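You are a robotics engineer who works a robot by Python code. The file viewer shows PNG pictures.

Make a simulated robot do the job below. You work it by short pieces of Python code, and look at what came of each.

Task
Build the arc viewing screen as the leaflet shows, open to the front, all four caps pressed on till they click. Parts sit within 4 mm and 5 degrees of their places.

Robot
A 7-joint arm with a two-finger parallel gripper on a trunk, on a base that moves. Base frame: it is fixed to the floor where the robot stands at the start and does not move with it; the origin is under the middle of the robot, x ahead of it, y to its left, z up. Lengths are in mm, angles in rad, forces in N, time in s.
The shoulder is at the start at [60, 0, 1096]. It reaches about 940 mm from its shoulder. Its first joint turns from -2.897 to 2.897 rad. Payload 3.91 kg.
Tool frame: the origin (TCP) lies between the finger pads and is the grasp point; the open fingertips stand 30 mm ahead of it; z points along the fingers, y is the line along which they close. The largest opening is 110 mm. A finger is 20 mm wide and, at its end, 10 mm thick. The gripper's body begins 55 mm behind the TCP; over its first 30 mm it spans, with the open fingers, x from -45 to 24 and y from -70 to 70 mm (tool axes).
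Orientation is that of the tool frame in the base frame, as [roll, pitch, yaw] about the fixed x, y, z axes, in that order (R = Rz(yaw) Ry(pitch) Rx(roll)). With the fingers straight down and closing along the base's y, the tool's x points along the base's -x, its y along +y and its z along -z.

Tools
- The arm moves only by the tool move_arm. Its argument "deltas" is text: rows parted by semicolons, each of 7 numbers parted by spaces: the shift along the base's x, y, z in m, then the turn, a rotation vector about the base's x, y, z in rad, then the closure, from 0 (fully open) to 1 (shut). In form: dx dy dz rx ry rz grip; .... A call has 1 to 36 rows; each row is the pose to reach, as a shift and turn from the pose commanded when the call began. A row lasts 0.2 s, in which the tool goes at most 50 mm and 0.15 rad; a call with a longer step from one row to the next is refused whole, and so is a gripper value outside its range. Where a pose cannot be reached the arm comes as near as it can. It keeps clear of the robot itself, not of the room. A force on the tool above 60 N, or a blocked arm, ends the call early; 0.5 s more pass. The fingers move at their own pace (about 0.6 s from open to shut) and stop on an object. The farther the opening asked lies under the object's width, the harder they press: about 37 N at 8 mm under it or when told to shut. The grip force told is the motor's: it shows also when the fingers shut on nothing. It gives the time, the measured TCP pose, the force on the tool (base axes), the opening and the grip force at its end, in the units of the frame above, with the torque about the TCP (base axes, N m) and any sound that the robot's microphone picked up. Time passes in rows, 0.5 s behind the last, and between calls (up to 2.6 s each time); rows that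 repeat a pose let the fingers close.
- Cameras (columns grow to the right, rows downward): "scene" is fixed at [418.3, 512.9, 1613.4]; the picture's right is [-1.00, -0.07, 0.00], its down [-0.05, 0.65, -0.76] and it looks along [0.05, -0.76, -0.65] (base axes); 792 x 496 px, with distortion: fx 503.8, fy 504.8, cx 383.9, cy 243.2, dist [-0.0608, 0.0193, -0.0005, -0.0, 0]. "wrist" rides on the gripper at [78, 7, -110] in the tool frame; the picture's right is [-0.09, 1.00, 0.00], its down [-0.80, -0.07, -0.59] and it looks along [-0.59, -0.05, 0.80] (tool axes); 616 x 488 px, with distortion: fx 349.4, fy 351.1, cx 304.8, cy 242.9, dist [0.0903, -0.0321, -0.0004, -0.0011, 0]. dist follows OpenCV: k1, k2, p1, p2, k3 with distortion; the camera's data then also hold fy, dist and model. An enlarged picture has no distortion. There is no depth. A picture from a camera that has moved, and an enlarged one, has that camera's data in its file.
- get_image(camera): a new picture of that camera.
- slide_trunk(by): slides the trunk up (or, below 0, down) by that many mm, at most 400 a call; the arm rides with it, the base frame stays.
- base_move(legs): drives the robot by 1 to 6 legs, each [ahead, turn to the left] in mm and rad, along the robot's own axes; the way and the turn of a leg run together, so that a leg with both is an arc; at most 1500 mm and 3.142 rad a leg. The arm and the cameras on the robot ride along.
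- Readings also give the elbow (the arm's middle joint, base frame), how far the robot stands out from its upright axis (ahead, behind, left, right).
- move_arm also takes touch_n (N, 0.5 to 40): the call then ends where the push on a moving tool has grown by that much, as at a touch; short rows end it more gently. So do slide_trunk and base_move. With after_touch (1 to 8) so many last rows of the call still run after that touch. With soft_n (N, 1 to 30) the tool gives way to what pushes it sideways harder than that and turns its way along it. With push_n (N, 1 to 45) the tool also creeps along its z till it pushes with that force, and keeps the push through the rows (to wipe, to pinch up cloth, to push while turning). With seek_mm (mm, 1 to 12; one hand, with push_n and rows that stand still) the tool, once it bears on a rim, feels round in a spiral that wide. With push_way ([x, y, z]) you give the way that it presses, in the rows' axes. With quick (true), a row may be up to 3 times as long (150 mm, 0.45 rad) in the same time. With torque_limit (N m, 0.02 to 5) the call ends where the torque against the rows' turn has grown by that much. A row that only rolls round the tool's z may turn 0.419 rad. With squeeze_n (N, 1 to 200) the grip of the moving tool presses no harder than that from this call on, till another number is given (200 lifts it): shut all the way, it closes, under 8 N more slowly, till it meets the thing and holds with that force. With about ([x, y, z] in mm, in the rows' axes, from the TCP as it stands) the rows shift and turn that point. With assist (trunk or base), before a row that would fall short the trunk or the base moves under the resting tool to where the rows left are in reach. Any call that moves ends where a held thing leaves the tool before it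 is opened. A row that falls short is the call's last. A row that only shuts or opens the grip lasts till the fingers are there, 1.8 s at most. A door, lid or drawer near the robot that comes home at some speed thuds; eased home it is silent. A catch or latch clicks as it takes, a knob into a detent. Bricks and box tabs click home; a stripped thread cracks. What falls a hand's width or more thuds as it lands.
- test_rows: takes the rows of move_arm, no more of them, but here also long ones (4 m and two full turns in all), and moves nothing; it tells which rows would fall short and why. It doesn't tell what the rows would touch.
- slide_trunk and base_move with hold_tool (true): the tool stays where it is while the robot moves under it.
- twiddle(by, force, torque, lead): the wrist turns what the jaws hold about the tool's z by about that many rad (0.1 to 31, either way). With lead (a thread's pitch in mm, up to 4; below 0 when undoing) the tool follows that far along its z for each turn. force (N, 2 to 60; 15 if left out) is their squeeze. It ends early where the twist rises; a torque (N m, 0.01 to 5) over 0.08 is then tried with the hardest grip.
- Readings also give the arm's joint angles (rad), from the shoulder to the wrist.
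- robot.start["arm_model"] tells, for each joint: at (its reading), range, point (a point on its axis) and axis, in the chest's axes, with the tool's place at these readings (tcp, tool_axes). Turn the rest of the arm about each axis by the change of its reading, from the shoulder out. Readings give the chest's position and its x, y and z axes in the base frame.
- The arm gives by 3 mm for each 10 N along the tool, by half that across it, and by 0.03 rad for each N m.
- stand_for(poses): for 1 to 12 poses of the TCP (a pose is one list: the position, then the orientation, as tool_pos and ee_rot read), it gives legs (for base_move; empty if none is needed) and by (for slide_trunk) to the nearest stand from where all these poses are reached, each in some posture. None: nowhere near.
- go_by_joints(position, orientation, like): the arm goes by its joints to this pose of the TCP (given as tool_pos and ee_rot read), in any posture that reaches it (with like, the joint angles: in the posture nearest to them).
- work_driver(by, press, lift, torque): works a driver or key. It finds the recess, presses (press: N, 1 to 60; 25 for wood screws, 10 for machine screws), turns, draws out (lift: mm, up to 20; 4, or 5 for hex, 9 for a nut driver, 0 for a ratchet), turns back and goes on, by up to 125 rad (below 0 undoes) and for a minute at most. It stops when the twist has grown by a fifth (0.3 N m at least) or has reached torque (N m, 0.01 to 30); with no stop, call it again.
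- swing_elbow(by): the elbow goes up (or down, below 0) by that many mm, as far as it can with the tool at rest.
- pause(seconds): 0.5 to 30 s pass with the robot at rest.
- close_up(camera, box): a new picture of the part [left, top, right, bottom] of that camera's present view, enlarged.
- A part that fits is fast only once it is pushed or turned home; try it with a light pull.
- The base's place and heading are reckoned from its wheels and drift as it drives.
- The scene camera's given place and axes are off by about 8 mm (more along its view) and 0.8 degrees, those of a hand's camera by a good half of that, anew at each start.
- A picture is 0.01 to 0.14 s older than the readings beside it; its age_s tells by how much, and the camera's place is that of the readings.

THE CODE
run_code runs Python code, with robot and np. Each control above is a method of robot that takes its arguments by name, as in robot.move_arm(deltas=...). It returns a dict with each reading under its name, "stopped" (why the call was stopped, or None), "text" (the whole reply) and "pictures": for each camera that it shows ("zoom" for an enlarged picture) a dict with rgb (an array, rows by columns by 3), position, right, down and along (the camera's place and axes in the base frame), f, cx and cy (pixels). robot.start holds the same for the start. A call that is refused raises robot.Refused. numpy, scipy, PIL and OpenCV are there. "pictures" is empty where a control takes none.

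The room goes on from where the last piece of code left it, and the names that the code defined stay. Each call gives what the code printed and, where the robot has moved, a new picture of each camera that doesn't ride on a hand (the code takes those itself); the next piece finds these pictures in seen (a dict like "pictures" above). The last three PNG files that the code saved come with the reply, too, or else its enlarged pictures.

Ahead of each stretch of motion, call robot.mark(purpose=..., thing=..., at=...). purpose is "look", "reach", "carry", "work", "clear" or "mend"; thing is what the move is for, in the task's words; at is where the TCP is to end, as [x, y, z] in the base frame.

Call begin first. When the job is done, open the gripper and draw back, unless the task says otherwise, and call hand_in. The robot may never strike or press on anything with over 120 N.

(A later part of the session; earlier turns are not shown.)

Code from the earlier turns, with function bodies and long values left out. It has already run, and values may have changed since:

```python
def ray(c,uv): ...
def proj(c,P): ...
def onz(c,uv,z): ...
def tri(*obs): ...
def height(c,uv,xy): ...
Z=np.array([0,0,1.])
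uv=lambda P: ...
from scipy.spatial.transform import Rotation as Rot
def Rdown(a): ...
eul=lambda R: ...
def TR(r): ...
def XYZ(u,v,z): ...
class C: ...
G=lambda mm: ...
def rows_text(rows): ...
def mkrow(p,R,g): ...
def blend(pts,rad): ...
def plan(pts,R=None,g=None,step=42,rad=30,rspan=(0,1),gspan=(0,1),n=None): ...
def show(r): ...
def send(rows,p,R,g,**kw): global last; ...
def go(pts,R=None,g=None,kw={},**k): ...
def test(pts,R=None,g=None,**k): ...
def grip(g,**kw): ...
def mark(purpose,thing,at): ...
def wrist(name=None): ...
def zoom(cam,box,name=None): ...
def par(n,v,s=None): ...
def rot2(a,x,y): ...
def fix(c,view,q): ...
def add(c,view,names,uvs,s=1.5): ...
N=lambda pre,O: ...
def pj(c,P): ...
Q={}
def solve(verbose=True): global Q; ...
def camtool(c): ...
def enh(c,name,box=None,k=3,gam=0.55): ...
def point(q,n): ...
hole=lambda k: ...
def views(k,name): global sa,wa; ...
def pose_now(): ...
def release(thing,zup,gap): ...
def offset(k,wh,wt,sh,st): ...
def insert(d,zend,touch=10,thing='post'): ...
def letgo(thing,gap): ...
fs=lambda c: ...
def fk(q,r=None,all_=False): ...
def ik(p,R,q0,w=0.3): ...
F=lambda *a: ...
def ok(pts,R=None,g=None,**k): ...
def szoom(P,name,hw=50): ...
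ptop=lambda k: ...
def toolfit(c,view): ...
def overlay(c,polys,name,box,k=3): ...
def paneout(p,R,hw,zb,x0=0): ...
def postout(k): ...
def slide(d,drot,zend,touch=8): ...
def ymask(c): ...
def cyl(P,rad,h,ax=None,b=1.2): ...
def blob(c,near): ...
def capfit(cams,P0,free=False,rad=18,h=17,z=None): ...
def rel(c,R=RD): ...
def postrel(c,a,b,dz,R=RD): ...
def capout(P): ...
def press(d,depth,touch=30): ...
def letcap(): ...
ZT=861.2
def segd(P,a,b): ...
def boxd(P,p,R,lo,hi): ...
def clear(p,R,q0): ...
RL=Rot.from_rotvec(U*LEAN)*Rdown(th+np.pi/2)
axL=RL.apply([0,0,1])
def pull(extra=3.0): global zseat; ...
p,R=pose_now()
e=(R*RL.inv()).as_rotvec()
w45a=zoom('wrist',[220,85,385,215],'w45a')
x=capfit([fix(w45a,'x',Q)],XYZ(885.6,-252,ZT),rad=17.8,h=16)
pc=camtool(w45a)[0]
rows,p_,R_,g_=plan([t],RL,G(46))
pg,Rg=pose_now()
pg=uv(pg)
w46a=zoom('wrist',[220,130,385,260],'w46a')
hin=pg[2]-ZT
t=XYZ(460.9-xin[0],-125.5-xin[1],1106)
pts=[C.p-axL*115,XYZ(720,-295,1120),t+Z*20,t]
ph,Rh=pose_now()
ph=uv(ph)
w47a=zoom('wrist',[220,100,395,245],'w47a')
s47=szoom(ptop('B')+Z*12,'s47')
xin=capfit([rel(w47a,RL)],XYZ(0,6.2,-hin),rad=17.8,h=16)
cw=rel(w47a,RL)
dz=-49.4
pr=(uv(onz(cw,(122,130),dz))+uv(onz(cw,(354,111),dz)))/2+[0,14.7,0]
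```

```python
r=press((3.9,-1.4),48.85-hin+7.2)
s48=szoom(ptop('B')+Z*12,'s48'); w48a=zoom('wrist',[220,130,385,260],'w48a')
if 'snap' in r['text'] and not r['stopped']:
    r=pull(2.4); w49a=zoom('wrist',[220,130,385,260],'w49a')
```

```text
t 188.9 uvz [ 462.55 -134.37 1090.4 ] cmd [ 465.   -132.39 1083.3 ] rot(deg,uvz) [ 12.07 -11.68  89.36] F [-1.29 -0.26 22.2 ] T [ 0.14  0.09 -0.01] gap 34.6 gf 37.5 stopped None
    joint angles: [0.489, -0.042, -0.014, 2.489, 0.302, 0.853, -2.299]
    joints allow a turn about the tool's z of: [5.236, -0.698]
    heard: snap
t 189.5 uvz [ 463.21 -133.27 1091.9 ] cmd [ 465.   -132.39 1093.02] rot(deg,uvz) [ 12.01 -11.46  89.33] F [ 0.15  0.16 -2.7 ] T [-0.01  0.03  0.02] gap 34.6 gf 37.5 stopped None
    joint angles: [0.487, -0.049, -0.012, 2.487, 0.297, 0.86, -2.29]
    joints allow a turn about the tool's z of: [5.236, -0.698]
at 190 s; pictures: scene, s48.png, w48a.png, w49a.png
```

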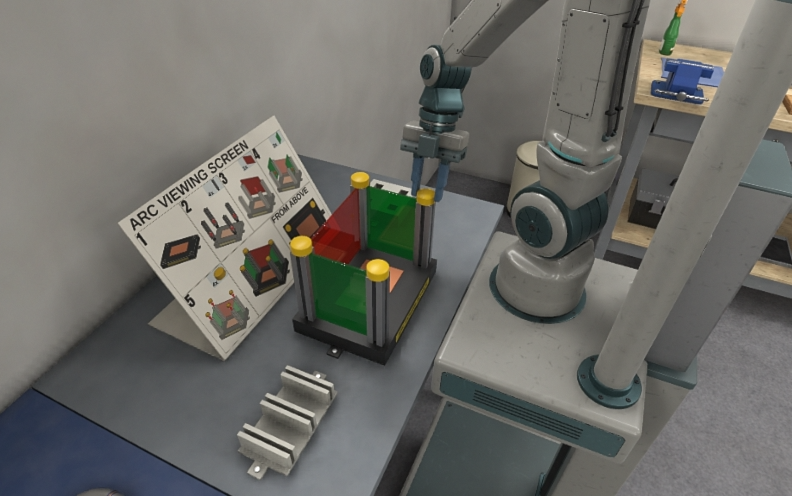

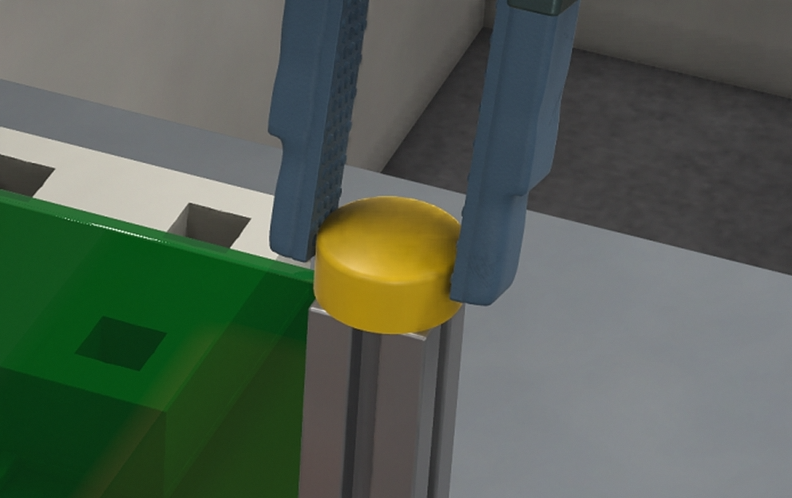

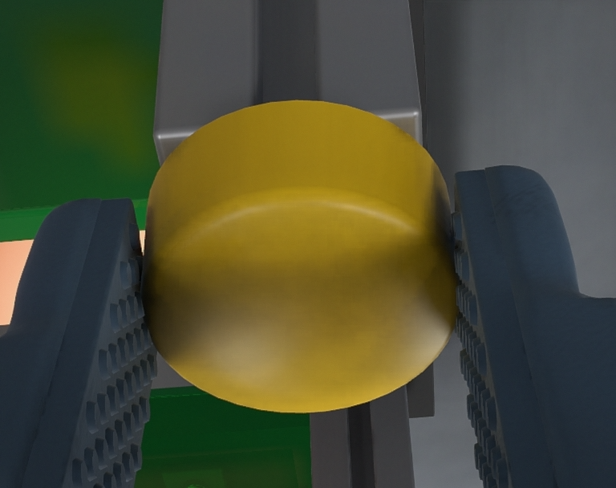

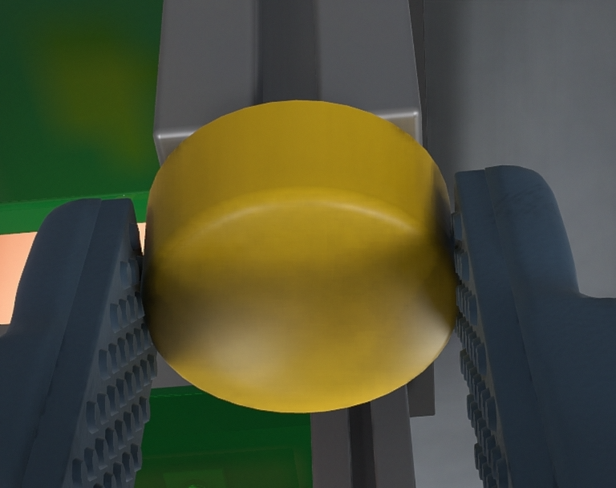

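```python
letcap()
t=C.p-axL*140; mark('clear','arc viewing screen',t)
assert ok([t],g=0.0,gspan=(0.3,1))
r=go([t],g=0.0,gspan=(0.3,1))
w50=wrist('w50'); s50=zoom('scene',[270,160,460,370],'s50')
s51=zoom('scene',[280,225,445,365],'s51')
for k in 'ABCD':
    c=fs(szoom(ptop(k)+Z*12,None)); x=capfit([c],ptop(k),rad=17.8,h=15.7); print(k,x-hole(k)[:2])
```

```text
t 190.2 uvz [ 462.1  -134.32 1091.4 ] cmd [ 465.   -132.39 1090.32] rot(deg,uvz) [ 11.88 -11.95  89.31] F [-1.03 -0.38  0.3 ] T [-0.02  0.    0.  ] gap 51.8 gf 0.1 stopped None
    joint angles: [0.489, -0.049, -0.016, 2.491, 0.305, 0.853, -2.304]
    joints allow a turn about the tool's z of: [5.236, -0.698]
5 every row is in reach
t 191.7 uvz [ 464.27 -169.88 1227.1 ] cmd [ 463.46 -169.91 1226.14] rot(deg,uvz) [ 11.68 -11.65  89.85] F [ 0.72 -0.8   0.1 ] T [ 0.    0.   -0.02] gap 109.8 gf 0.0 stopped None
    joint angles: [0.517, -0.209, -0.08, 2.196, 0.202, 1.311, -2.246]
    joints allow a turn about the tool's z of: [5.411, -0.873]
[ 600.85 -125.54] rms 0.98
A [-0.51  0.61]
[ 461.36 -125.22] rms 1.08
B [-0.16  1.  ]
[601.   93.9] rms 1.75
C [-0.26  0.23]
[460.95  93.78] rms 4.29
D [-0.46  0.18]
at 192 s; pictures: scene, w50.png, s50.png, s51.png
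```

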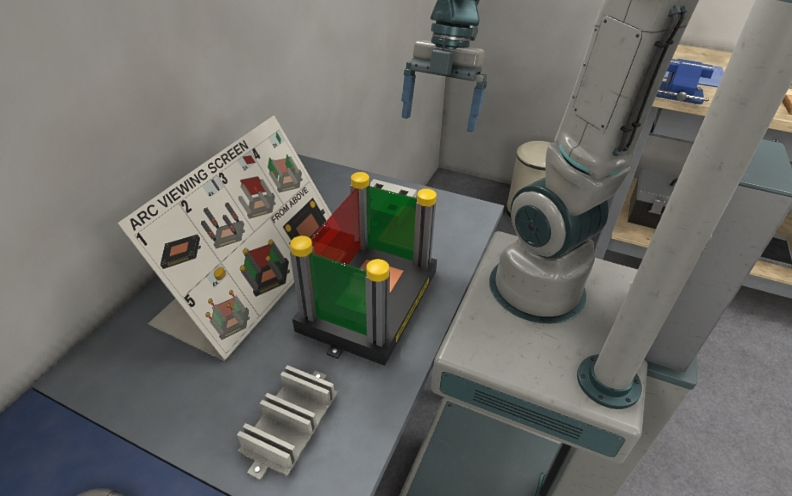

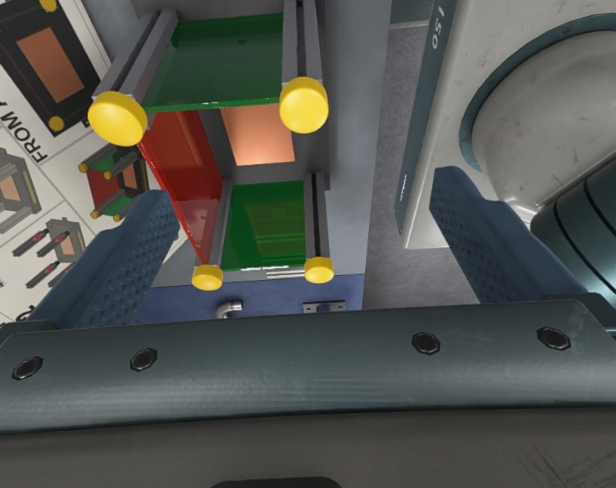

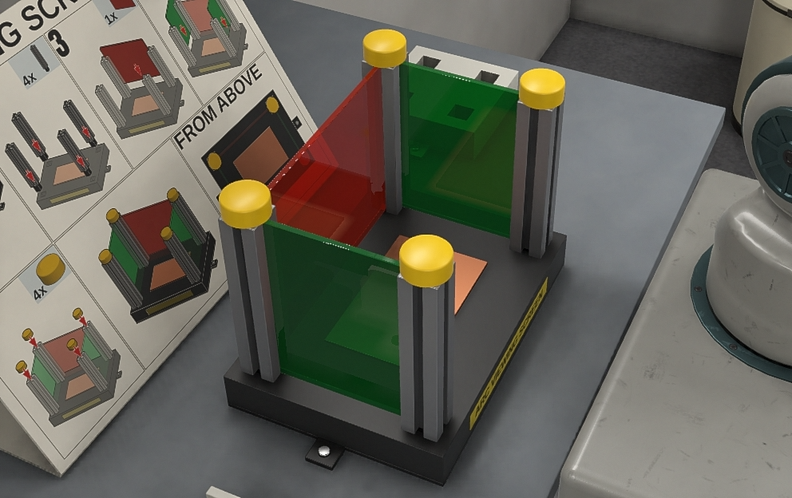

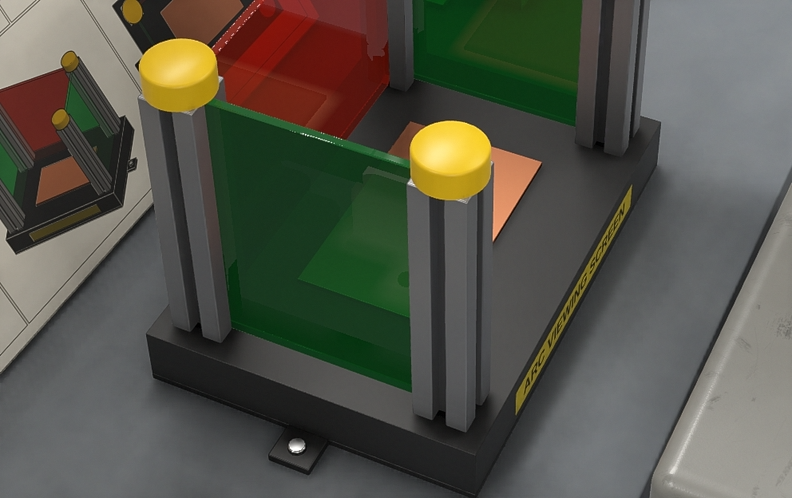

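Request:
hand_in()

```text
Handed in.
```

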